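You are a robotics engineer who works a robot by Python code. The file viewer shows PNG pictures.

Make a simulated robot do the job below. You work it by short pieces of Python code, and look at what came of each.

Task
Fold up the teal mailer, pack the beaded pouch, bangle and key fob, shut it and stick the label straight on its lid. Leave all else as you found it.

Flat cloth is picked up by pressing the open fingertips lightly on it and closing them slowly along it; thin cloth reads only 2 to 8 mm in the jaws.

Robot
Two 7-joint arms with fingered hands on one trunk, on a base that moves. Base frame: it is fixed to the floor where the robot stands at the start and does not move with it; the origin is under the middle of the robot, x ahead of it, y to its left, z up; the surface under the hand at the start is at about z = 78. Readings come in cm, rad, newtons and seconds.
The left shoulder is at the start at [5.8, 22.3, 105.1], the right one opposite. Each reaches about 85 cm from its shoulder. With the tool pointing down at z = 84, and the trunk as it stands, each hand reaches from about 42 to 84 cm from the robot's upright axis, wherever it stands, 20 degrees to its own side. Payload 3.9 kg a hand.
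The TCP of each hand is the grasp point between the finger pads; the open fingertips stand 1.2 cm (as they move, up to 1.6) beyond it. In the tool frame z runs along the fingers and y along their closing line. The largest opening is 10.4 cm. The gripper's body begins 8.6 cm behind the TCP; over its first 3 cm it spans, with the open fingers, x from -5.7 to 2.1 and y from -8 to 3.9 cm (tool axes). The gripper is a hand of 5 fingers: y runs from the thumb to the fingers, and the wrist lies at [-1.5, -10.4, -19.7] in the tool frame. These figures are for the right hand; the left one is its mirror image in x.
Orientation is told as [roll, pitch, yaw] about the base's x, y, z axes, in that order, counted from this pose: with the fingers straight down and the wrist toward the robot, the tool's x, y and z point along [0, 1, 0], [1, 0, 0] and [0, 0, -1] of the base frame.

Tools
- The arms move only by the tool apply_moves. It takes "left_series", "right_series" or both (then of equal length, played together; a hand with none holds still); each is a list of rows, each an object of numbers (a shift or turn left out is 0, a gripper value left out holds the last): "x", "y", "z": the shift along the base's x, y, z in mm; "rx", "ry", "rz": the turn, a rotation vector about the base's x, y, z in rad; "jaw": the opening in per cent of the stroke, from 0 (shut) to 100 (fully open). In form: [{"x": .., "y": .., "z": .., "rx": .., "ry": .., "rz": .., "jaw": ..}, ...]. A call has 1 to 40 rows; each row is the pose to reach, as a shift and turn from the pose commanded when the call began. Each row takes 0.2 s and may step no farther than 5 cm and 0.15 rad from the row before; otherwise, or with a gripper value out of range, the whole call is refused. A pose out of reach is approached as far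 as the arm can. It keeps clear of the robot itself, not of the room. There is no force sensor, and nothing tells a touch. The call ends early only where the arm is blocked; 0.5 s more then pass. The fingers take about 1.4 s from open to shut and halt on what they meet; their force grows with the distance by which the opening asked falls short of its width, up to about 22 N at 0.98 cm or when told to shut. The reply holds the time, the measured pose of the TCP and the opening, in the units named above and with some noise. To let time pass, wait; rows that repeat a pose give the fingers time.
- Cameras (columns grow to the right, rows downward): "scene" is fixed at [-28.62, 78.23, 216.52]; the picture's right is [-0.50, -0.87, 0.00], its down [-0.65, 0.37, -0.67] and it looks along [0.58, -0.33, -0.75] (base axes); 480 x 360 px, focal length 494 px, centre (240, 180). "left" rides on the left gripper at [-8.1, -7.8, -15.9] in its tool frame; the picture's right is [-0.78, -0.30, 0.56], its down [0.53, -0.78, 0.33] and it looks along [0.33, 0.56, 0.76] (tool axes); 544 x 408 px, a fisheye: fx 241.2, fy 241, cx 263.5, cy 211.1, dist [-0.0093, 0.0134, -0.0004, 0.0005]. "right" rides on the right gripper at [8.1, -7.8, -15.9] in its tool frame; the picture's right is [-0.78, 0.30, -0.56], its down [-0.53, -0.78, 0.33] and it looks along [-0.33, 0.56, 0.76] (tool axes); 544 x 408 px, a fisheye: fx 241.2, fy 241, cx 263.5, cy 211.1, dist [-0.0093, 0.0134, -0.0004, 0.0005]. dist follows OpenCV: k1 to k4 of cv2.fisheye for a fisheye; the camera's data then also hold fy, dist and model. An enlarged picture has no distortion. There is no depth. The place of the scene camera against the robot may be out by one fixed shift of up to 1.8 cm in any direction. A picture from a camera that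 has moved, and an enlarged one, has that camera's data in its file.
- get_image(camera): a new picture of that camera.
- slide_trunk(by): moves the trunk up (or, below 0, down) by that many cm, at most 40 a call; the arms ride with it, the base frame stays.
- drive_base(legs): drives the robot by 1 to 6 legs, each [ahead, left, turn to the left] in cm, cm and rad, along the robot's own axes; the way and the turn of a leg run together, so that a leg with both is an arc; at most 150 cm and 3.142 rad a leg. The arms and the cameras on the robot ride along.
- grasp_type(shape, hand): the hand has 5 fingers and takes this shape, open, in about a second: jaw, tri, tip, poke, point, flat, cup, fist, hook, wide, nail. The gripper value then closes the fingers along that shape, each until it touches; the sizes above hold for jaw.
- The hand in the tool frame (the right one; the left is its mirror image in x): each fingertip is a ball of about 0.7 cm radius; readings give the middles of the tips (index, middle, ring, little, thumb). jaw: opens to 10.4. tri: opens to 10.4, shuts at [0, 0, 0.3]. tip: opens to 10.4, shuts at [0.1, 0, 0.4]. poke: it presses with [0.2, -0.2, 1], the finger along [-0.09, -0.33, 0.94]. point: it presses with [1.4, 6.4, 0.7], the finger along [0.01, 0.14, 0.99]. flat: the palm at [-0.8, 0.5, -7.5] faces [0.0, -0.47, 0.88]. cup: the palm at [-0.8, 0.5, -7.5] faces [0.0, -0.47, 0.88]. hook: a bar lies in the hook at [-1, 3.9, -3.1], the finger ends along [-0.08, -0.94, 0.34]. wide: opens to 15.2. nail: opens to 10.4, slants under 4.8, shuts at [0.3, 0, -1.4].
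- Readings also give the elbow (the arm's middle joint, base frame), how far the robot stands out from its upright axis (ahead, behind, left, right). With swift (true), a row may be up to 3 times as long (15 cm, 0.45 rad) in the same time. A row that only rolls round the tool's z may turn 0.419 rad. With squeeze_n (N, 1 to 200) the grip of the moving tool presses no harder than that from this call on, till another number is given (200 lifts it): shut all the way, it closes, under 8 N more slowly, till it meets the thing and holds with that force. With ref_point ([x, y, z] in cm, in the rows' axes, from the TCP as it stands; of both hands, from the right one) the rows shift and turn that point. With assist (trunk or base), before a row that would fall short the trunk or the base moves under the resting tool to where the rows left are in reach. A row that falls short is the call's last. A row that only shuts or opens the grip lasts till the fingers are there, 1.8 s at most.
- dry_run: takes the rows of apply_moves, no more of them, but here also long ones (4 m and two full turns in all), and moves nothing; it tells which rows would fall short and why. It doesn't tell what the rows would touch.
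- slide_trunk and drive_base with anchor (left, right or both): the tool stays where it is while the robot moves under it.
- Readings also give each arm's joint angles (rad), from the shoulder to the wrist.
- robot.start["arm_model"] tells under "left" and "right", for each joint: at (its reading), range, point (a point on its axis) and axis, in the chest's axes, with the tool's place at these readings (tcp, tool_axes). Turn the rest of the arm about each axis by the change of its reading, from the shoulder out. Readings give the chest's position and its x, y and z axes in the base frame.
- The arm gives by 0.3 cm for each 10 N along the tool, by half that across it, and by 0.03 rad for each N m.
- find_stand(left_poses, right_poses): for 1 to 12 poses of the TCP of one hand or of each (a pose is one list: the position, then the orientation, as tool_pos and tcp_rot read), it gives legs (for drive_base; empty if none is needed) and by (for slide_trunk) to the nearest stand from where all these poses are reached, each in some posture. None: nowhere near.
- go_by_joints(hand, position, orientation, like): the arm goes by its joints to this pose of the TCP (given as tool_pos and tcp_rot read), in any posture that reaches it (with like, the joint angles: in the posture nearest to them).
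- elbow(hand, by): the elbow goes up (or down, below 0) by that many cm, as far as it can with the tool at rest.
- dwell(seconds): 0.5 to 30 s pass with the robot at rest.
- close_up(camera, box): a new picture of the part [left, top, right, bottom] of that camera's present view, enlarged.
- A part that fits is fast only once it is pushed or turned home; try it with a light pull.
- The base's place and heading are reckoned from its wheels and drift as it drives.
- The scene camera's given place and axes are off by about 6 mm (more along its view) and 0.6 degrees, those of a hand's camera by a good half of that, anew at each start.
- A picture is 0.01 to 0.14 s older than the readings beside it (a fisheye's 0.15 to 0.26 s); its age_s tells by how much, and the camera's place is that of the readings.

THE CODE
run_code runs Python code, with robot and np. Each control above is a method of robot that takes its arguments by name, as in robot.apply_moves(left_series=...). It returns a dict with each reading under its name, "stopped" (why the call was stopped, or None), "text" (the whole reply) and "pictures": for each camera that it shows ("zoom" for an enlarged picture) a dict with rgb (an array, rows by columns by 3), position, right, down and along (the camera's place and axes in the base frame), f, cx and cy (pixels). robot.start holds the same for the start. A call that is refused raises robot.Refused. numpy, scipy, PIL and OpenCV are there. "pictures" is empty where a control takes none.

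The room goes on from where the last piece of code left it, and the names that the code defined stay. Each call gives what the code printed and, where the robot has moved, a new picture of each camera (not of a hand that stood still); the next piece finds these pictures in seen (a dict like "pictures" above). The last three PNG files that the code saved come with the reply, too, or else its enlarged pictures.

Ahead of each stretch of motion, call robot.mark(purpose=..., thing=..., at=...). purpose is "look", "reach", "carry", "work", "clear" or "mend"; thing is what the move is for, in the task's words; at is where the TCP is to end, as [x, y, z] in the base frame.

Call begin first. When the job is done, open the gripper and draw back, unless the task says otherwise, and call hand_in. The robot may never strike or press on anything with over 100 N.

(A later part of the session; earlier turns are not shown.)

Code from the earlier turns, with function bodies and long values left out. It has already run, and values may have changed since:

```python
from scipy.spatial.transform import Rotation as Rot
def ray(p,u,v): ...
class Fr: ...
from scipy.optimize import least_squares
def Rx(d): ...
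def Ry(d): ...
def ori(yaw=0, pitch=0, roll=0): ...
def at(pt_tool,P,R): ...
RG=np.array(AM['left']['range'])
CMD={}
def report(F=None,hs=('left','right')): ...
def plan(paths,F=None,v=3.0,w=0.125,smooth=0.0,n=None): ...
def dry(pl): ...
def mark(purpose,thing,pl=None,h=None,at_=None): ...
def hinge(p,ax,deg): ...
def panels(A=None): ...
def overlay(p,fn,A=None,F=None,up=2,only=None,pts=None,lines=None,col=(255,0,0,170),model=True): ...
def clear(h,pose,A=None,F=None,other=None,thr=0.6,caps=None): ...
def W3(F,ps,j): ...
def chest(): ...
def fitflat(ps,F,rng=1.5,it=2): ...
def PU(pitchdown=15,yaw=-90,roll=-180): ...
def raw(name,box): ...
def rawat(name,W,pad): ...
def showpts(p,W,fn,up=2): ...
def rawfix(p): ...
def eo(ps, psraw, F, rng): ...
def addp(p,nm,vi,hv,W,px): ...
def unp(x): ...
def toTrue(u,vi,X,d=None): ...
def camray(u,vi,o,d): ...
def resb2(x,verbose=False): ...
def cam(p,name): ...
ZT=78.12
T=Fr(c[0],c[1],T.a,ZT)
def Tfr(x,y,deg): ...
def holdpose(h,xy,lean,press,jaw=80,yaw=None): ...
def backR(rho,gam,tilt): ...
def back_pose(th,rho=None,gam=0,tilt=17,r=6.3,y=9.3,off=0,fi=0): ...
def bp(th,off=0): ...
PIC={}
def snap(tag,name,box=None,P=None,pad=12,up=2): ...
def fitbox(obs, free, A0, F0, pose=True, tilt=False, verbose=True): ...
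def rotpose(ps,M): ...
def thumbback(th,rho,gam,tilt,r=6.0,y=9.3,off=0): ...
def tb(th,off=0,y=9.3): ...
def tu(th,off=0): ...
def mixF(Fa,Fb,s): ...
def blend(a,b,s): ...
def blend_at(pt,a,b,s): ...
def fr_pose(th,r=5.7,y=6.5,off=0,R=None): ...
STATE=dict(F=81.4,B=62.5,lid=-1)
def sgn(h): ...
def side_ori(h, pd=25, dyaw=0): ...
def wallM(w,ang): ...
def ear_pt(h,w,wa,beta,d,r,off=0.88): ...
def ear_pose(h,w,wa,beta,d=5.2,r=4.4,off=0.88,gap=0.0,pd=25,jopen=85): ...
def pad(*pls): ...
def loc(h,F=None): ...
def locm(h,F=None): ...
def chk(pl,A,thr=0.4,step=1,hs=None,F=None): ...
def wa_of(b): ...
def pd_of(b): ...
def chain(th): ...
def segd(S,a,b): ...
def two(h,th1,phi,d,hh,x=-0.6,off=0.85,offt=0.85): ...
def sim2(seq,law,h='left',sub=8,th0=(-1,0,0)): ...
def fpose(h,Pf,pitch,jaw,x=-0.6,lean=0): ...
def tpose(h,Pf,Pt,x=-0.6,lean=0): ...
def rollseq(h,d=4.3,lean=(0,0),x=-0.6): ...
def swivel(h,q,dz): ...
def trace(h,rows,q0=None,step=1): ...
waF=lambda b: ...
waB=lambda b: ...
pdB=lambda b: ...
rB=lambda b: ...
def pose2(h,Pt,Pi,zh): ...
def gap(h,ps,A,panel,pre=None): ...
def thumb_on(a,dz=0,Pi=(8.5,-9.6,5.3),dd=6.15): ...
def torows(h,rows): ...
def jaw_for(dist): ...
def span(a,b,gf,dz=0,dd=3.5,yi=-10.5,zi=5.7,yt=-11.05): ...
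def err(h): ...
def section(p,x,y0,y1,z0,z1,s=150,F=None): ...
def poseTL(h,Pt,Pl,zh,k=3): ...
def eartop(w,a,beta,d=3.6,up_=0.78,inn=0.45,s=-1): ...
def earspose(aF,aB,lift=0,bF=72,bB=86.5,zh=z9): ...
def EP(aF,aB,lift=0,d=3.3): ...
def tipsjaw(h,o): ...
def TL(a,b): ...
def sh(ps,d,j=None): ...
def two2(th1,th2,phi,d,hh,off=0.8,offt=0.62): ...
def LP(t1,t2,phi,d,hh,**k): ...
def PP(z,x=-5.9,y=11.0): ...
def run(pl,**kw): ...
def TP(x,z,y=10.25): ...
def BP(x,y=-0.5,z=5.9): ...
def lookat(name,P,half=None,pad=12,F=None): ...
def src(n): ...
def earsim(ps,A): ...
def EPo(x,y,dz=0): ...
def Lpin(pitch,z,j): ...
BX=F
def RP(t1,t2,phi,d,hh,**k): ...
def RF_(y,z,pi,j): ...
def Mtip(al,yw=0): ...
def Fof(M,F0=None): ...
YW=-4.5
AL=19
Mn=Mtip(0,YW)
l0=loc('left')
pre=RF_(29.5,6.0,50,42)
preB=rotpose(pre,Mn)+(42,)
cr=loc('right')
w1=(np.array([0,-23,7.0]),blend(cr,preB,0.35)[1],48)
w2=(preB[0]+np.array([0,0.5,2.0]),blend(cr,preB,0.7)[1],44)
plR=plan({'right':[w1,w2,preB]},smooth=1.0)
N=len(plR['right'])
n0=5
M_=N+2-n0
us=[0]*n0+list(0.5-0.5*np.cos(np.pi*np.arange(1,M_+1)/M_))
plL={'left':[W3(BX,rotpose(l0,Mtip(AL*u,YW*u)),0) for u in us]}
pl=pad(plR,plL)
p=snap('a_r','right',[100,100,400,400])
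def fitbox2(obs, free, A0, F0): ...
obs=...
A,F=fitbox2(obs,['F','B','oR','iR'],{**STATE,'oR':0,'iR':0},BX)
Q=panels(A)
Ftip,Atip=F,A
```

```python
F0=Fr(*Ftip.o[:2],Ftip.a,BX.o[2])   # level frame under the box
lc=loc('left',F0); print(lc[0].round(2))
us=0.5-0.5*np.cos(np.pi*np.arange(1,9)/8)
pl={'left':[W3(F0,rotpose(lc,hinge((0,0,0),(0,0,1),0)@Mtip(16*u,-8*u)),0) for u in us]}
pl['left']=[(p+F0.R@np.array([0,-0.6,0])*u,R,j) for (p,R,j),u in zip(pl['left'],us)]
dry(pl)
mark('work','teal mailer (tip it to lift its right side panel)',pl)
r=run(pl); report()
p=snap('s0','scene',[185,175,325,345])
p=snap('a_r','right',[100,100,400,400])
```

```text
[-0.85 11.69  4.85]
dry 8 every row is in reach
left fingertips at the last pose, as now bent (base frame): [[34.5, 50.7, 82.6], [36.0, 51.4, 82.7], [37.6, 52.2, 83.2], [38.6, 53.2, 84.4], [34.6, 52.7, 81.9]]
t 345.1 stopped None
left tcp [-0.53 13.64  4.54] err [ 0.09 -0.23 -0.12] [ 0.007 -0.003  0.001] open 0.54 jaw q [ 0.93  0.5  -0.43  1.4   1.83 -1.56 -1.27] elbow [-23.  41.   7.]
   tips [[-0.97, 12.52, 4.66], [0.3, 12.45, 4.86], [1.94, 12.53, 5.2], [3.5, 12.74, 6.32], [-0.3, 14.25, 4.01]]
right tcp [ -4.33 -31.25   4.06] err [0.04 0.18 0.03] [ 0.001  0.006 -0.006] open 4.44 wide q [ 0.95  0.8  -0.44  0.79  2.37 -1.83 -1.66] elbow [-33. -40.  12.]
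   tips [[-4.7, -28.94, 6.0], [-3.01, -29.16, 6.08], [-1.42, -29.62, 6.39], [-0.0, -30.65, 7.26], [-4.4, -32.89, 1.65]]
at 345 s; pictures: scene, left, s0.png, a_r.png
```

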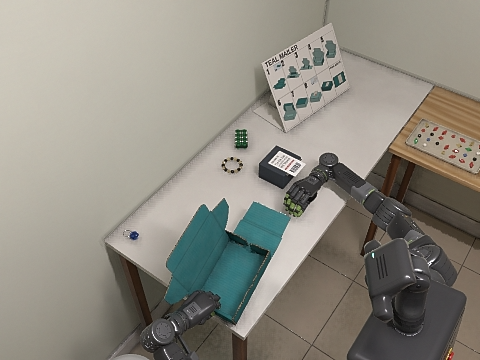

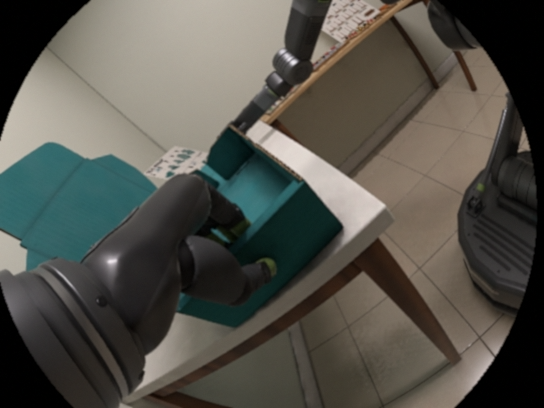

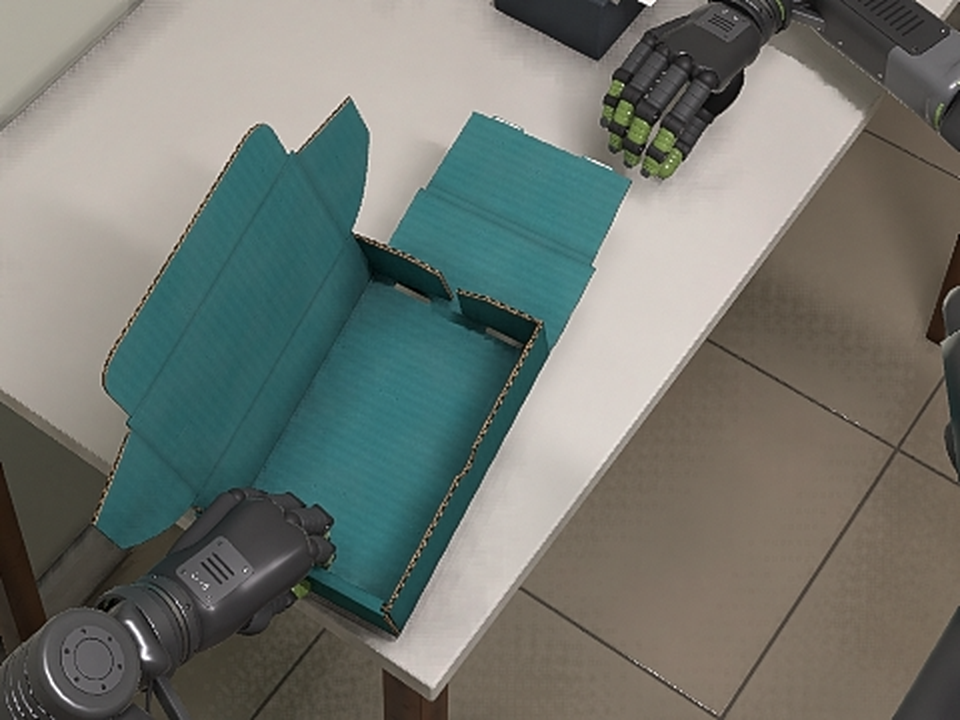

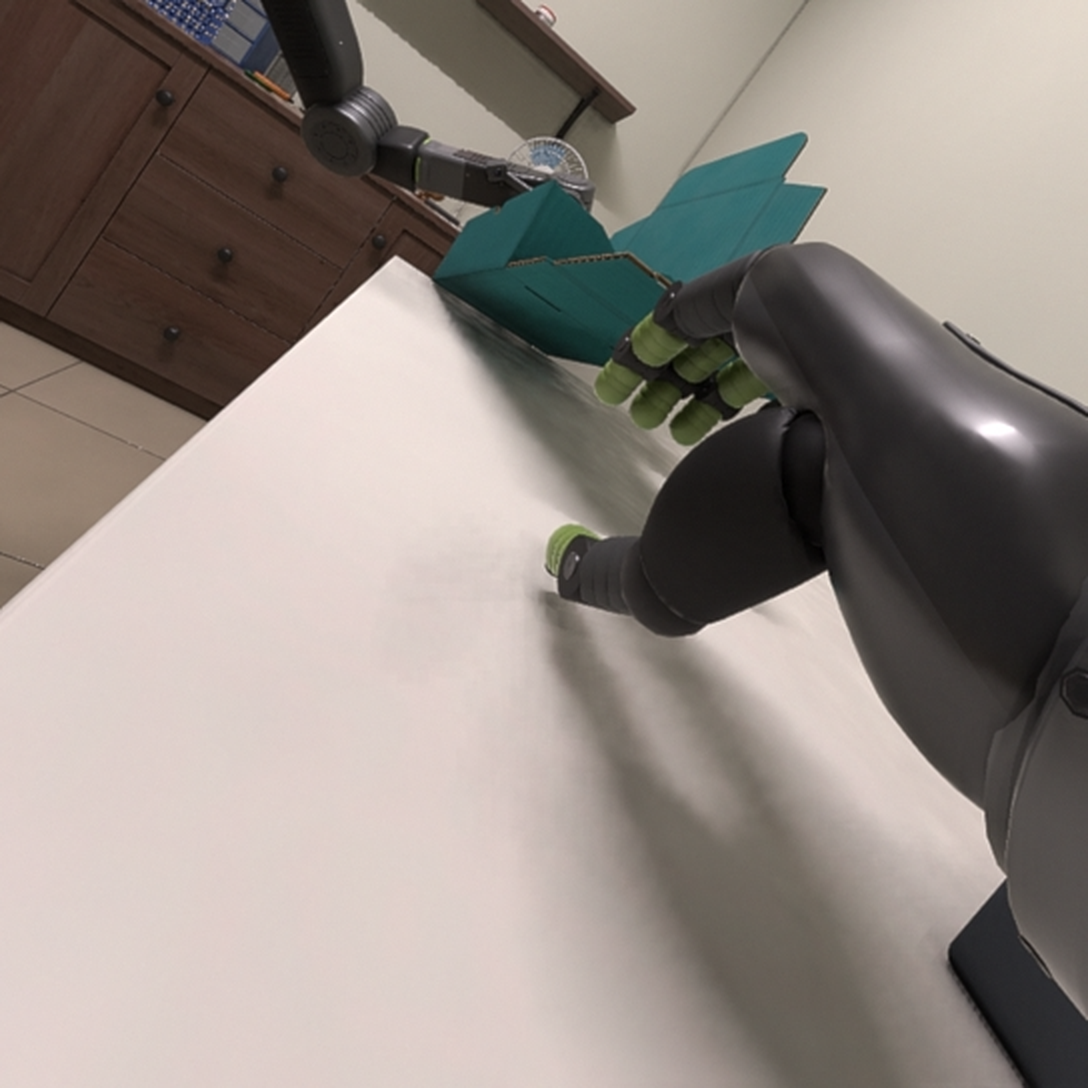

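```python
obs=[('s0','oL',0,397,633),('s0','oL',3,384,615),('s0','F',6,541,323),('s0','B',3,354,234),('s0','iR',11,631,181),('s0','iR',2,473,112),('s0','oR',3,595,268),('s0','oR',2,422,188),
('s0','eFR',3,458,291),('s0','eBR',3,452,297),('s0','dR',5,350,97),('s0','dR',4,369,134),('s0','dL',5,94,524),('s0','dL',4,124,548),('s0','lid',2,130,425),('s0','lid',3,290,153),
('a_r','iR',11,627,254),('a_r','oR',0,506,266),('a_r','oR',3,553,260),('a_r','F',6,553,181),('a_r','oL',0,434,279),('a_r','F',2,468,222)]
F1=Fr(*Ftip.o[:2],Ftip.a,Ftip.o[2]+2.5)
A,F=fitbox2(obs,['F','B','oR','iR'],{**STATE,'oR':0,'iR':0},F1)
Q=panels(A); print(BX.l(F.w(Q['iR'][[0,1,2,11]])).round(1)); print(T.l(F.w(Q['base'])).round(1))
overlay(PIC['s0'],'s0o.png',A,F); Ftip,Atip=F,A
```

```text
s0 oL 0 0.33;  s0 oL 3 0.24;  s0 F 6 0.16;  s0 B 3 0.16;  s0 iR 11 0.19;  s0 iR 2 0.09;  s0 oR 3 0.09;  s0 oR 2 0.21;  s0 eFR 3 0.08;  s0 eBR 3 1.68;  s0 dR 5 0.11;  s0 dR 4 0.02;  s0 dL 5 0.16;  s0 dL 4 0.31;  s0 lid 2 0.08;  s0 lid 3 0.37;  a_r iR 11 0.09;  a_r oR 0 0.26;  a_r oR 3 0.29;  a_r F 6 0.14;  a_r oL 0 0.2;  a_r F 2 0.2;
pose in T [ 12.84 -11.89   2.96] 5.8 tilt [-15.2   1.3] {'F': np.float64(86.6), 'B': np.float64(86.5), 'oR': np.float64(2.9), 'iR': np.float64(-2.8)}
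[[ -6.  -17.2   8.8]
 [  8.5 -16.9   8.4]
 [  8.4 -23.6  10.3]
 [ -5.5 -23.9  10.6]]
[[  6.5 -23.7   6.3]
 [ 21.4 -22.2   5.9]
 [ 19.2  -0.1  -0.1]
 [  4.2  -1.5   0.2]]
at 345 s; pictures: s0o.png
```

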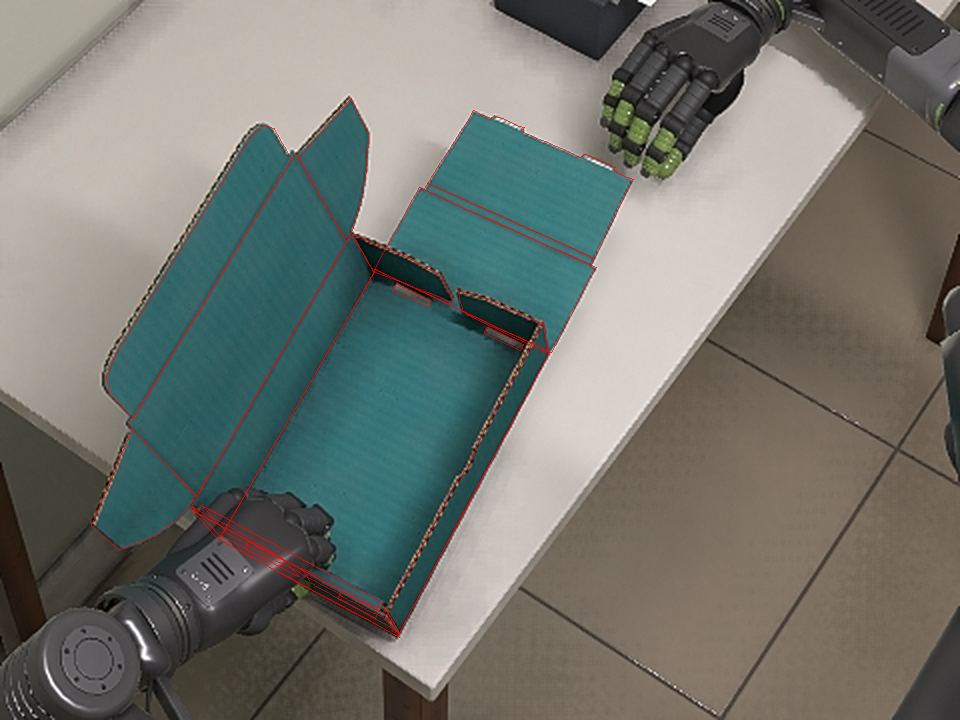

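```python
Qw=Ftip.w(panels(Atip)['base']); mid=(Qw[2]+Qw[3])/2; a=np.arctan2(*(Qw[2]-Qw[3])[[1,0]])
o=mid-11.55*np.array([-np.sin(a),np.cos(a),0]); BX=Fr(o[0],o[1],a,BX.o[2]); print(T.l(BX.o).round(2),np.degrees(BX.a-T.a).round(1))
STATE.update(F=88,B=85.5,oR=0,sR=0,iR=0)
def RFy(y,z,pi,j,yw,x=-1.2):
    ps=fpose('right',np.array([y,z]),pi,j,x,2)
    return rotpose(ps,hinge((x,-y,0),(0,0,1),yw))+(j,)
for pi,j,z in [(52,42,6.0),(52,30,5.2),(56,30,5.3),(58,25,5.0),(56,20,4.5),(54,12,3.8)]:
    ps=RFy(22,z,pi,j,-10); print(pi,j,z,clear('right',W3(BX,ps,j),Atip,Ftip,thr=2.5))
def Lanch(al,rp,jaw,zt,g,x=-0.6):
    R=ori(-90,rp)@Ry(2); tp=tipsjaw('left',jaw*0.104); P=np.array([x,12.5,zt])
    for _ in range(6):
        ps=at(tp[4],P,R)+(jaw,); P[1]+=g-gap('left',ps,STATE,'oL','t')
    return rotpose(at(tp[4],P,R),Mtip(al))+(jaw,)
for rp,zt in [(-20,4.8),(-25,5.8),(-28,6.4)]:
    ps=Lanch(0,rp,100,zt,0); print(rp,zt,(ps[0]+tipsjaw('left',10.4)@ps[1].T).round(1).tolist(),clear('left',W3(BX,ps,100),STATE,thr=1.5))
print(loc('left')[0].round(2), Rot.from_matrix(loc('left')[1]@ori(-90,0).T).as_rotvec(degrees=True).round(1))
```

```text
[ 12.81 -12.27  -0.07] 5.5
52 42 6.0 ['table:td 0.6', 'iR:f1p -0.4']
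52 30 5.2 ['table:td 0.8', 'iR:f1p -0.1']
56 30 5.3 ['table:td 0.7', 'iR:f1p 0.0']
58 25 5.0 ['table:wrist 0.2', 'apron:wrist 2.2', 'iR:f1p 0.2']
56 20 4.5 ['table:wrist 0.7', 'iR:f1p 0.4']
54 12 3.8 ['table:td 0.8', 'iR:f1p 0.7']
-20 4.8 [[-1.2, 2.8, 0.6], [0.5, 2.8, 0.6], [2.2, 2.6, 1.0], [3.6, 2.2, 2.9], [-0.6, 13.9, 4.8]] ['table:f1d -0.3', 'base:f1d -0.4', 'eFL:t1 0.9', 'oL:t1 -0.0', 'sL:t1 -0.0', 'iL:t1 0.4']
-25 5.8 [[-1.2, 2.9, 0.7], [0.5, 2.9, 0.6], [2.2, 2.6, 1.0], [3.6, 2.0, 2.9], [-0.6, 13.6, 5.8]] ['table:f1d -0.2', 'base:f1d -0.3', 'eFL:t1 1.1', 'oL:t1 -0.0', 'sL:t1 -0.0', 'iL:t1 0.4']
-28 6.4 [[-1.2, 2.8, 0.7], [0.5, 2.8, 0.7], [2.2, 2.5, 1.1], [3.6, 1.8, 2.9], [-0.6, 13.2, 6.4]] ['table:f1d -0.2', 'base:f1d -0.3', 'eFL:td 1.0', 'oL:t1 -0.0', 'sL:t1 -0.0', 'iL:t1 0.3']
[-1.03 12.65  4.65] [-30.4  -1.6 -16.1]
at 345 s; pictures: none, as the robot has not moved
```

```python
under=RFy(21.8,4.5,55,20,-10)
plR=plan({'right':[RFy(26.5,4.6,54,22,-9),under]},v=1.8,smooth=0.7)
for x in plR['right']: print(BX.l(x[0]).round(1),clear('right',x,Atip,Ftip,thr=1.0))
lc=loc('left')
wl=[rotpose(lc,Mtip(-5))+(0,),Lanch(12,5,22,5.0,0.15),Lanch(11.5,-12,60,5.8,0.15),Lanch(11,-23,100,6.2,0.1),Lanch(0,-26.5,100,6.3,0.05)]
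wl.append(sh(wl[-1],(0,0,-0.5))+(0.5,))
for w_ in wl: print((w_[0]+tipsjaw('left',w_[2]*0.104)@w_[1].T)[[0,1,4]].round(1).tolist())
plL=plan({'left':wl},v=1.3,w=0.1,smooth=0.5); print(len(plL['left']))
dry(plR); dry(plL); trace('left',plL['left'],step=4)
```

```text
[ -5.2 -31.9   3.9] ['table:td 0.7']
[ -4.2 -30.7   3.8] ['table:td 0.7']
[ -3.1 -29.5   3.6] ['table:td 0.7']
[ -2.2 -28.3   3.4] ['table:td 0.7']
[ -1.7 -27.    3.3] ['table:td 0.7']
[ -1.7 -25.4   3.3] ['table:td 0.8', 'iR:f1p 1.0']
[ -1.7 -23.8   3.3] ['table:td 0.8', 'iR:f1p 0.5']
[ -1.7 -23.    3.3] ['table:td 0.8', 'iR:f1p 0.3']
[[-1.8, 11.6, 4.6], [-0.2, 11.2, 4.7], [-0.8, 12.8, 4.1]]
[[-1.2, 9.9, 5.7], [0.5, 9.9, 5.7], [-0.6, 13.6, 4.7]]
[[-1.2, 6.0, 5.3], [0.5, 6.0, 5.3], [-0.6, 13.8, 5.5]]
[[-1.2, 2.9, 3.2], [0.5, 2.9, 3.1], [-0.6, 14.5, 5.8]]
[[-1.2, 2.8, 0.9], [0.5, 2.8, 0.9], [-0.6, 13.3, 6.3]]
[[-1.2, 2.8, 0.4], [0.5, 2.8, 0.4], [-0.6, 13.3, 5.8]]
15
dry 8 every row is in reach
right fingertips at the last pose, as now bent (base frame): [[50.8, 22.7, 83.4], [52.4, 23.3, 83.4], [54.0, 23.5, 83.8], [55.8, 23.1, 84.6], [52.5, 19.7, 78.7]]
dry 15 every row is in reach
left fingertips at the last pose, as now bent (base frame): [[37.9, 47.4, 80.4], [38.8, 48.1, 80.6], [40.2, 49.0, 81.1], [41.8, 49.3, 82.2], [37.1, 48.9, 81.4]]
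0 0.0 [ 0.95  0.51 -0.47  1.4   1.82 -1.55 -1.24] el [-22.  41.   8.] wr [ 4. 30. 18.] 51.0
4 0.0 [ 1.01  0.6  -0.61  1.63  1.61 -1.36 -0.81] el [-22.  43.  10.] wr [ 0. 27. 22.] 46.0
8 0.0 [ 1.26  0.52 -0.9   1.6   1.43 -1.48 -0.59] el [-18.  40.  15.] wr [ 0. 18. 26.] 47.0
12 0.0 [ 1.47  0.38 -1.19  1.48  1.36 -1.59 -0.47] el [-15.  35.  20.] wr [ 0. 10. 26.] 49.0
14 0.0 [ 1.51  0.37 -1.27  1.46  1.38 -1.57 -0.45] el [-14.  35.  21.] wr [ 0.  8. 26.] 50.0
at 345 s; pictures: scene
```

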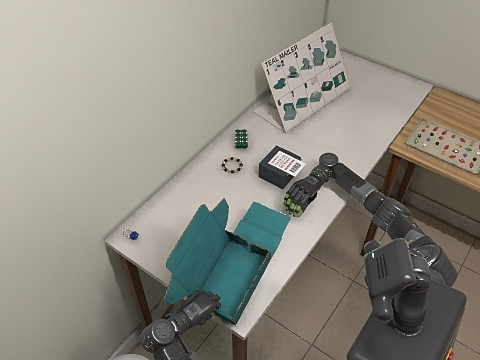

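```python
mark('reach','right side wall of the teal mailer',plR)
r=run(plR); report()
p=snap('s0','scene',[185,175,325,345]); overlay(p,'s0.png',Atip,Ftip)
p=snap('a_r','right',[100,20,400,320])
```

```text
t 347.7 stopped None
left tcp [-0.94 12.47  4.54] err [ 0.09 -0.18 -0.12] [ 0.007 -0.003  0.001] open 0.47 jaw q [ 0.93  0.5  -0.43  1.4   1.83 -1.56 -1.26] elbow [-23.  41.   7.]
   tips [[-1.86, 11.7, 4.62], [-0.18, 11.45, 4.81], [1.48, 11.25, 5.13], [3.0, 11.52, 6.36], [-0.67, 13.26, 3.93]]
right tcp [ -1.59 -22.94   3.27] err [ 0.09  0.11 -0.03] [-0.005  0.008  0.002] open 2.08 wide q [ 0.85  0.69 -0.43  1.    2.4  -1.54 -1.6 ] elbow [-34. -38.   8.]
   tips [[-1.98, -21.48, 4.52], [-0.28, -21.88, 4.53], [1.2, -22.42, 4.72], [2.53, -23.5, 5.71], [-1.73, -23.73, 1.6]]
at 348 s; pictures: scene, right, s0.png, a_r.png
```

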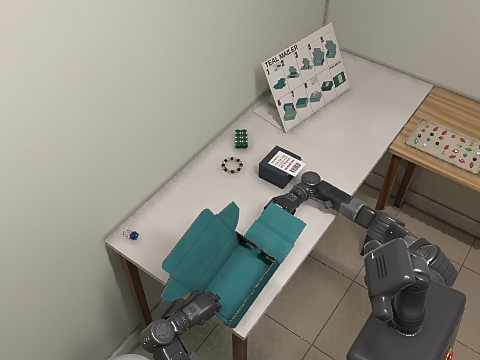

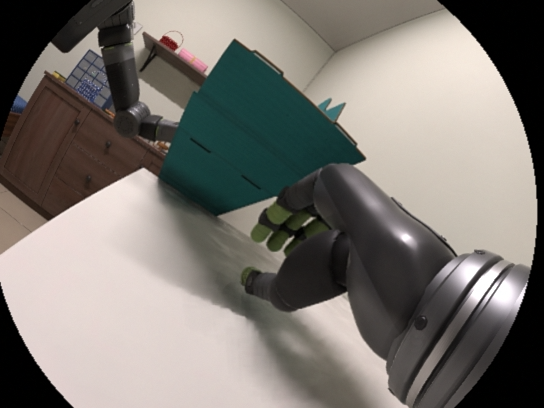

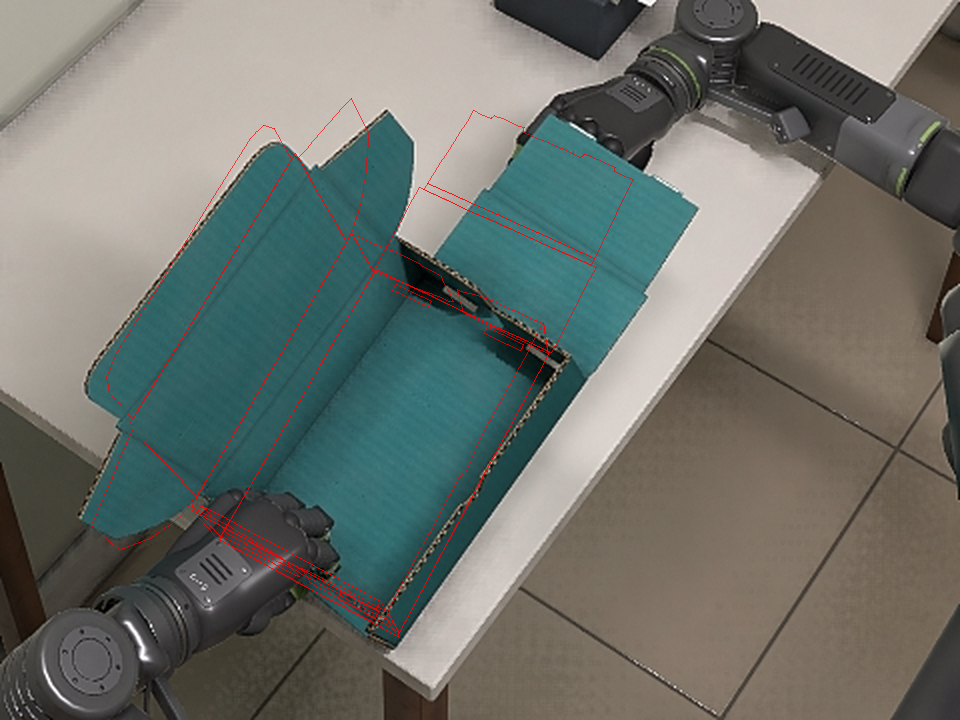

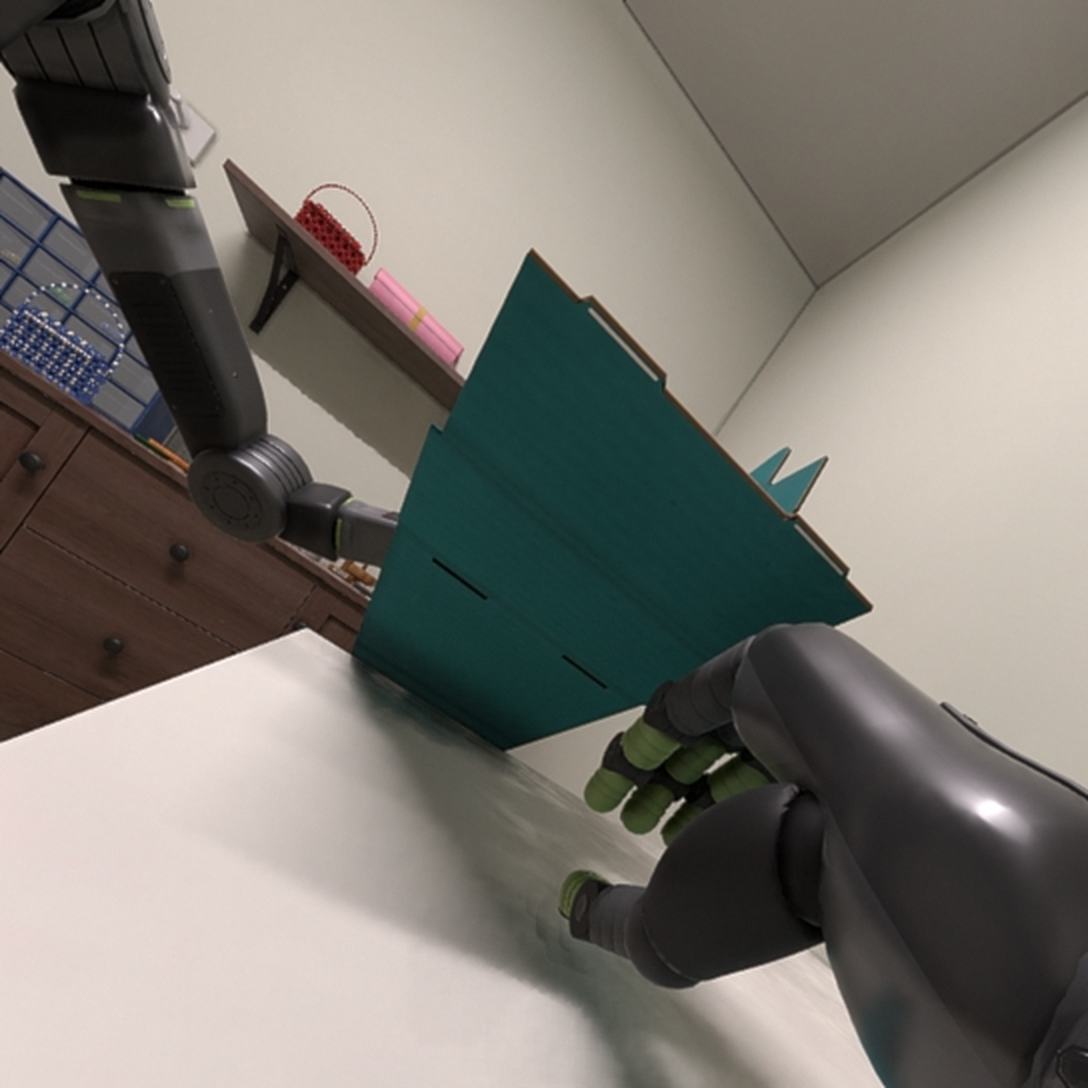

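```python
obs=[('s0','oL',0,390,647),('s0','oL',3,368,634),('s0','F',6,569,356),('s0','B',3,399,237),('s0','iR',11,698,208),('s0','iR',2,549,115),('s0','oR',3,648,296),('s0','oR',2,484,189),
('s0','dR',5,387,111),('s0','dR',4,414,143),('s0','dL',5,80,516),('s0','dL',4,112,539),('s0','lid',2,121,420),('s0','lid',3,314,168),('s0','oR',0,591,374),
('a_r','iR',11,531,251),('a_r','iR',2,872,608),('a_r','oR',3,432,425),('a_r','oL',0,353,654),('a_r','oL',1,508,750)]
F1=Fr(*Ftip.o[:2],Ftip.a,Ftip.o[2]+1)
A,F=fitbox2(obs,['F','B','oR','iR'],{**STATE,'oR':0,'iR':0},F1)
Q=panels(A); print(BX.l(F.w(Q['iR'][[0,1,2,11]])).round(1)); print(T.l(F.w(Q['base'])).round(1))
overlay(PIC['s0'],'s0o.png',A,F); Ftip,Atip=F,A
p=snap('a_l','left',[150,100,450,400]); overlay(p,'a_l.png',A,F,only=['base','oL','F'],lines=[F.l(T.w([[0,-20,0],[0,0,0],[30,0,0]]))]); None
```

```text
s0 oL 0 0.34;  s0 oL 3 0.14;  s0 F 6 0.0;  s0 B 3 0.29;  s0 iR 11 0.17;  s0 iR 2 0.25;  s0 oR 3 0.08;  s0 oR 2 0.1;  s0 dR 5 0.2;  s0 dR 4 0.13;  s0 dL 5 0.24;  s0 dL 4 0.14;  s0 lid 2 0.45;  s0 lid 3 0.36;  s0 oR 0 0.42;  a_r iR 11 0.09;  a_r iR 2 0.08;  a_r oR 3 0.11;  a_r oL 0 0.14;  a_r oL 1 0.21;
pose in T [ 10.64 -11.97   4.3 ] -4.5 tilt [-21.8   0.2] {'F': np.float64(88.6), 'B': np.float64(85.6), 'oR': np.float64(1.3), 'iR': np.float64(0.8)}
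[[-12.4 -15.9  11.9]
 [  1.9 -18.4  11.8]
 [  0.5 -24.7  14.7]
 [-13.2 -22.3  14.7]]
[[  2.3 -22.    8.7]
 [ 17.3 -23.2   8.6]
 [ 19.   -1.8   0.1]
 [  4.   -0.6   0.1]]
at 348 s; pictures: s0o.png, a_l.png
```

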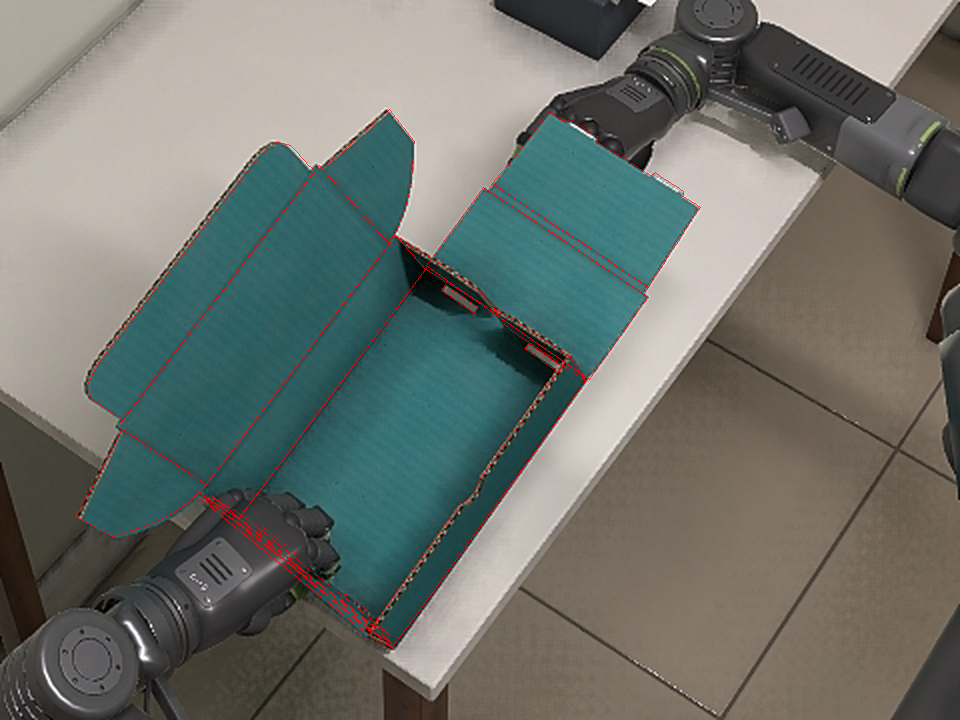

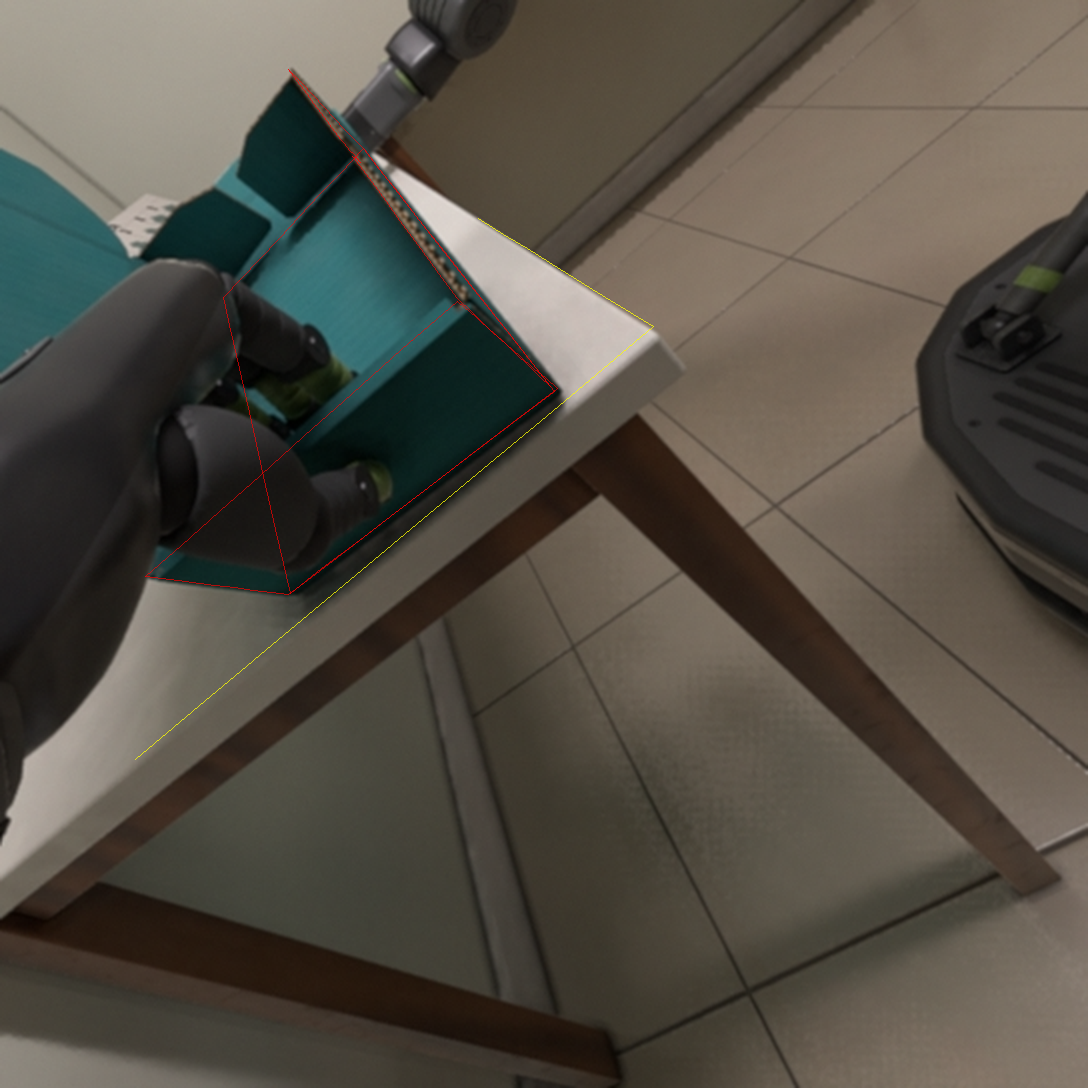

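```python
Qw=Ftip.w(panels(Atip)['base']); mid=(Qw[2]+Qw[3])/2; a=np.arctan2(*(Qw[2]-Qw[3])[[1,0]])
o=mid-11.55*np.array([-np.sin(a),np.cos(a),0]); BX=Fr(o[0],o[1],a,BX.o[2]); print(T.l(BX.o).round(2),np.degrees(BX.a-T.a).round(1))
under=RFy(21.3,5.6,55,32,0,x=-0.75)
print(loc('right')[0].round(1),under[0].round(1),clear('right',W3(BX,under,32),Atip,Ftip,thr=2.5))
plR=plan({'right':[under]},v=1.8)
lc=loc('left'); print(lc[0].round(2), Rot.from_matrix(lc[1]@ori(-90,0).T).as_rotvec(degrees=True).round(1))
wl=[rotpose(lc,Mtip(-10))+(0,),Lanch(12,3,22,5.0,0.15),Lanch(12,-12,60,5.8,0.15),Lanch(12,-22,100,6.2,0.1),Lanch(0,-26.5,100,6.3,0.05)]
wl.append(sh(wl[-1],(0,0,-0.5))+(0.5,))
for w_ in wl: print((w_[0]+tipsjaw('left',w_[2]*0.104)@w_[1].T)[[0,1,4]].round(1).tolist())
plL=plan({'left':wl},v=1.2,w=0.08,smooth=0.5)
plL['left']=[(*CMD['left'],0)]*(len(plR['right'])-2)+plL['left']
pl=pad(plL,plR); print(len(pl['left']))
mark('work','right side wall of the teal mailer',pl,'left')
r=run(pl); report()
p=snap('s0','scene',[185,175,325,345]); overlay(p,'s0o.png',{**STATE,'oR':30,'sR':10,'iR':10})
p=snap('a_r','right',[100,20,400,320])
```

```text
[ 10.57 -12.75  -0.07] -4.6
[  4.6 -22.3   3.3] [ -1.  -23.    3.9] ['table:td 0.9']
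[-1.03 12.94  4.65] [-30.   -4.3  -6.2]
[[-1.7, 11.4, 4.6], [-0.0, 11.2, 4.8], [-0.9, 12.8, 4.3]]
[[-1.2, 9.9, 5.6], [0.5, 9.9, 5.6], [-0.6, 13.6, 4.7]]
[[-1.2, 6.1, 5.4], [0.5, 6.1, 5.4], [-0.6, 13.8, 5.5]]
[[-1.2, 2.9, 3.6], [0.5, 2.9, 3.5], [-0.6, 14.5, 5.7]]
[[-1.2, 2.8, 0.9], [0.5, 2.8, 0.9], [-0.6, 13.3, 6.3]]
[[-1.2, 2.8, 0.4], [0.5, 2.8, 0.4], [-0.6, 13.3, 5.8]]
19
t 352.0 stopped None
left tcp [-0.54  7.77  3.71] err [ 0.07 -0.13  0.38] [-0.011 -0.008  0.002] open 9.59 jaw q [ 1.33  0.28 -0.98  1.49  1.2  -1.78 -0.65] elbow [-19.  30.  15.]
   tips [[-1.13, 2.7, 0.83], [0.59, 2.95, 1.01], [2.17, 2.36, 1.08], [3.52, 2.06, 3.12], [-0.54, 13.12, 6.18]]
right tcp [ -1.11 -22.99   3.94] err [-0.1  -0.03  0.06] [-0.003  0.007  0.002] open 3.22 wide q [ 0.63  0.83 -0.35  1.31  2.48 -1.43 -1.56] elbow [-31. -47.   7.]
   tips [[-1.72, -21.29, 5.63], [0.09, -21.18, 5.66], [1.65, -21.68, 5.86], [3.11, -22.57, 6.7], [-1.11, -24.08, 1.87]]
at 353 s; pictures: scene, right, left, s0.png, s0o.png, a_r.png
```

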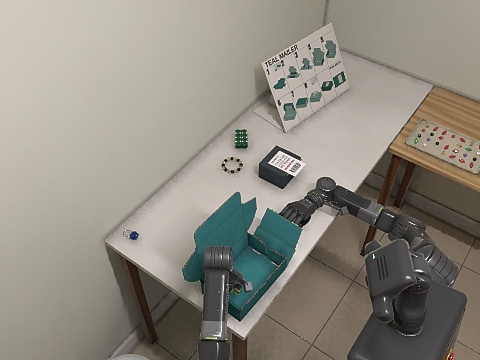

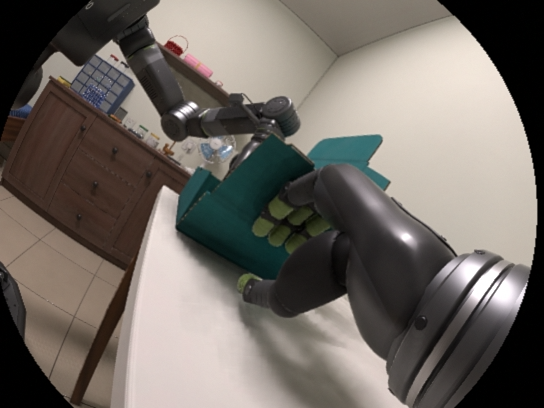

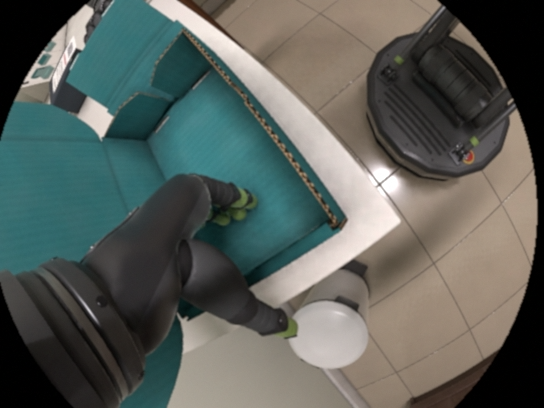

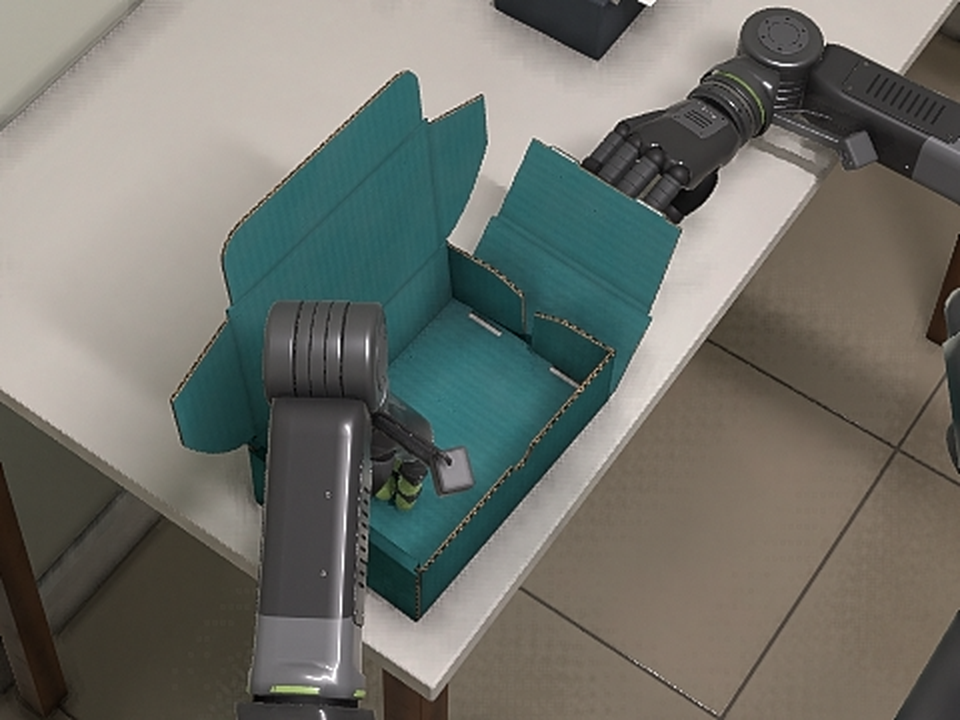

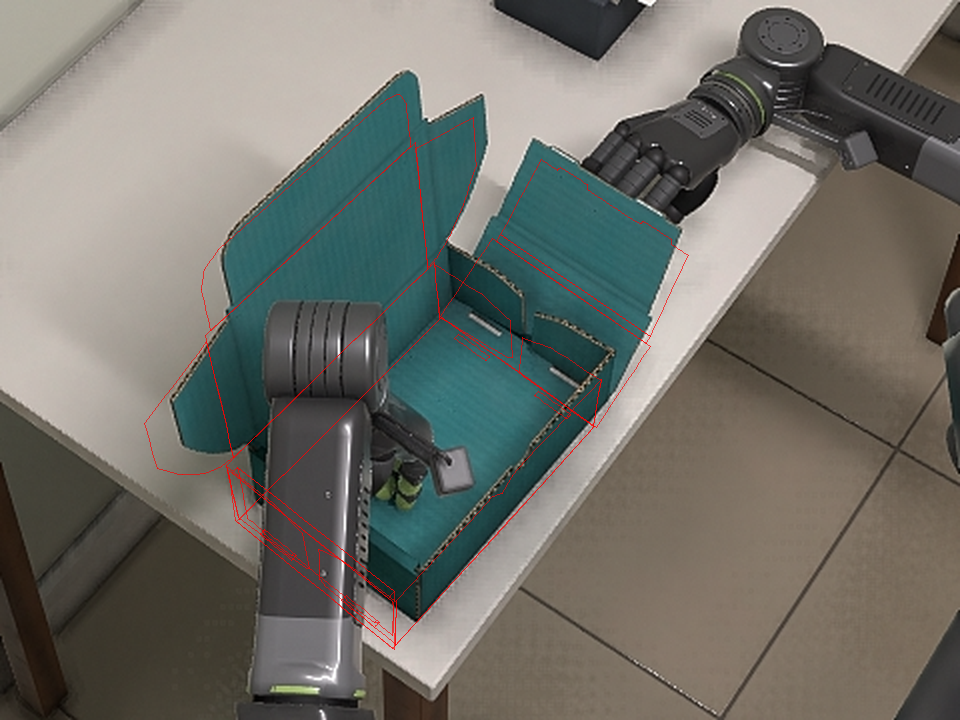

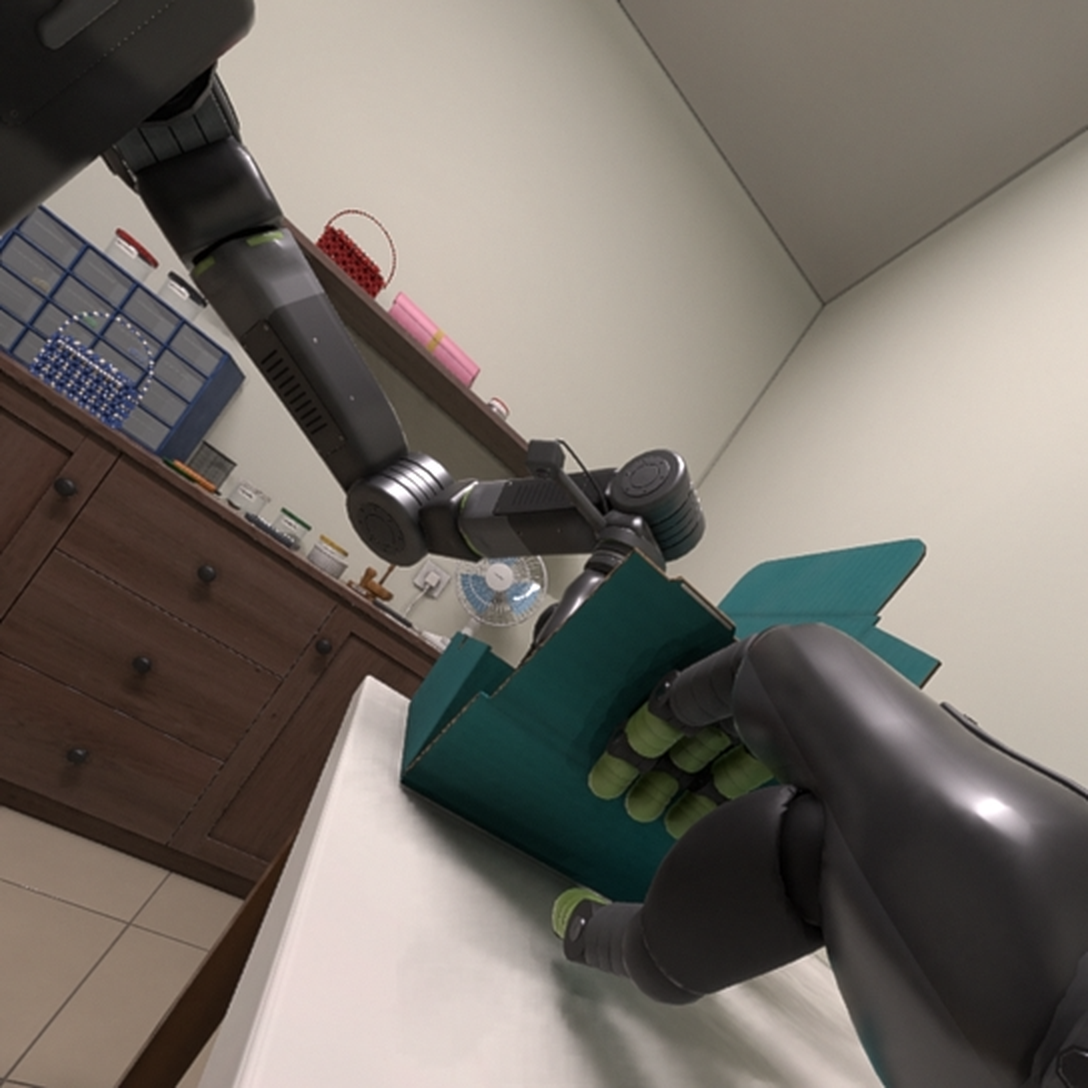

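```python
obs=[('s0','oL',0,417,620),('s0','oL',3,418,571),('s0','F',6,613,352),('s0','B',3,448,243),('s0','B',0,453,299),('s0','iR',11,682,228),('s0','iR',2,533,138),('s0','oR',3,651,317),('s0','oR',2,493,216),
('s0','dR',5,482,95),('s0','dR',4,487,141),('s0','dL',5,172,400),('s0','dL',4,183,445),('s0','lid',2,232,309),('s0','lid',3,426,123),('s0','eFR',3,537,315),('s0','eBR',3,522,295),
('a_r','iR',11,635,549),('a_r','oR',3,481,693),('a_r','oR',0,401,783),('a_r','F',6,490,648)]
A,F=fitbox(obs,['F','B','oR','sR','iR','eFR','eBR'],{**STATE,'oR':30,'sR':10,'iR':10},BX)
print(BX.l(F.o).round(2)); BX=F; STATE.update(A)
overlay(PIC['s0'],'s0o.png',A,F); report()
```

```text
s0 oL 0 0.12;  s0 oL 3 0.13;  s0 F 6 0.21;  s0 B 3 0.27;  s0 B 0 0.23;  s0 iR 11 0.07;  s0 iR 2 0.16;  s0 oR 3 0.17;  s0 oR 2 0.23;  s0 dR 5 0.17;  s0 dR 4 0.09;  s0 dL 5 0.17;  s0 dL 4 0.15;  s0 lid 2 0.37;  s0 lid 3 0.33;  s0 eFR 3 0.23;  s0 eBR 3 0.1;  a_r iR 11 0.05;  a_r oR 3 0.06;  a_r oR 0 0.28;  a_r F 6 0.17;
pose in T [ 10.78 -15.23  -0.07] -3.2 tilt [ 0. -0.] {'F': np.float64(88.5), 'B': np.float64(85.6), 'oR': np.float64(47.4), 'sR': np.float64(-25.3), 'iR': np.float64(39.2), 'eFR': np.float64(91.6), 'eBR': np.float64(87.8)}
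[ 0.41 -2.45 -0.  ]
t 352.0 stopped None
left tcp [-0.7  10.25  3.71] err [ 0.06 -0.13  0.38] [-0.012 -0.008  0.002] open 9.59 jaw q [ 1.33  0.28 -0.98  1.49  1.2  -1.78 -0.65] elbow [-18.  33.  15.]
   tips [[-1.41, 5.19, 0.83], [0.31, 5.4, 1.02], [1.87, 4.77, 1.08], [3.21, 4.44, 3.12], [-0.56, 15.59, 6.18]]
right tcp [ -2.04 -20.49   3.94] err [-0.1  -0.02  0.06] [-0.003  0.007  0.002] open 3.22 wide q [ 0.63  0.83 -0.35  1.31  2.48 -1.43 -1.56] elbow [-32. -44.   7.]
   tips [[-2.6, -18.77, 5.63], [-0.8, -18.72, 5.66], [0.75, -19.25, 5.87], [2.19, -20.18, 6.7], [-2.07, -21.58, 1.87]]
at 353 s; pictures: s0o.png
```

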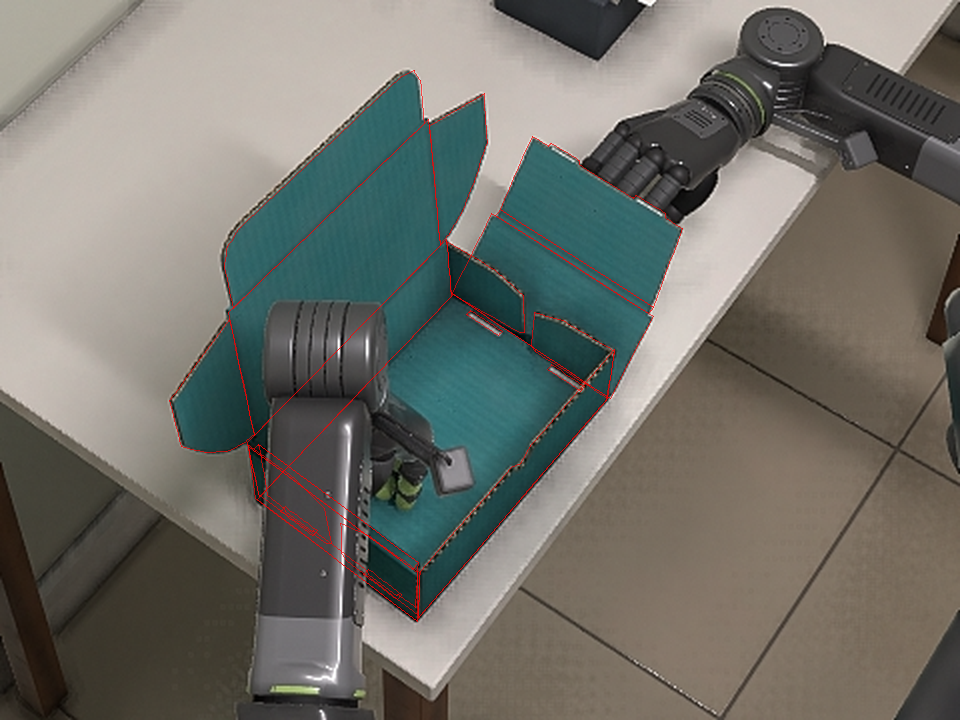

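```python
wr=[RF_(17.4,8.2,58,42),RF_(16.2,10.0,62,50),RF_(14.3,11.0,63,54),RF_(12.2,11.2,61,55),RF_(10.0,10.9,56,55),RF_(8.5,10.5,50,55)]
plR=plan({'right':wr},v=1.2,w=0.08,smooth=0.6)
lc=loc('left')
plL=plan({'left':[(lc[0]+np.array([0,0,-0.3]),lc[1],100)]},n=2)
pl=pad(plR,plL); print(len(pl['right']))
chk({'right':plR['right']},{**STATE,'oR':90,'sR':0,'iR':-90},thr=-5,step=3)
for x in plR['right'][::2]: print([c for c in clear('right',x,None,thr=2.0)],end=' ')
dry(pl)
mark('work','right side wall of the teal mailer',pl,'right')
r=run(pl); report()
p=snap('s0','scene',[185,175,325,345]); overlay(p,'s0o.png',{**STATE,'oR':81,'sR':39,'iR':36})
p=snap('a_l','left',P=[(-8,-14,0),(9,-14,0),(-8,-4,13),(9,-4,13),(-8,-14,10)])
```

```text
11
['table:td 1.3'] [] [] [] [] [] dry 11 every row is in reach
left fingertips at the last pose, as now bent (base frame): [[38.1, 42.4, 78.0], [39.6, 43.3, 77.9], [41.3, 43.4, 78.2], [42.9, 43.3, 80.2], [35.1, 52.5, 83.5]]
right fingertips at the last pose, as now bent (base frame): [[43.2, 29.1, 87.6], [44.8, 29.7, 87.6], [46.4, 30.0, 87.9], [48.0, 29.7, 88.8], [44.9, 26.4, 84.0]]
t 356.2 stopped None
left tcp [-0.7  10.39  3.9 ] err [0.07 0.01 0.87] [-0.02  -0.012  0.002] open 9.79 jaw q [ 1.33  0.28 -0.98  1.49  1.2  -1.78 -0.65] elbow [-18.  33.  15.]
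   tips [[-1.35, 5.21, 1.08], [0.45, 4.87, 0.98], [1.89, 4.89, 1.33], [3.42, 4.23, 3.38], [-0.61, 15.77, 6.4]]
right tcp [ -0.98 -11.05   8.22] err [0.03 0.02 0.22] [ 0.004  0.001 -0.006] open 5.73 wide q [ 0.75  0.75 -0.45  1.52  2.31 -1.21 -1.34] elbow [-29. -42.   8.]
   tips [[-1.54, -8.4, 10.68], [0.16, -8.58, 10.79], [1.78, -8.84, 11.08], [3.18, -9.64, 12.02], [-0.84, -13.17, 5.2]]
at 356 s; pictures: scene, right, s0.png, s0o.png, a_l.png
```

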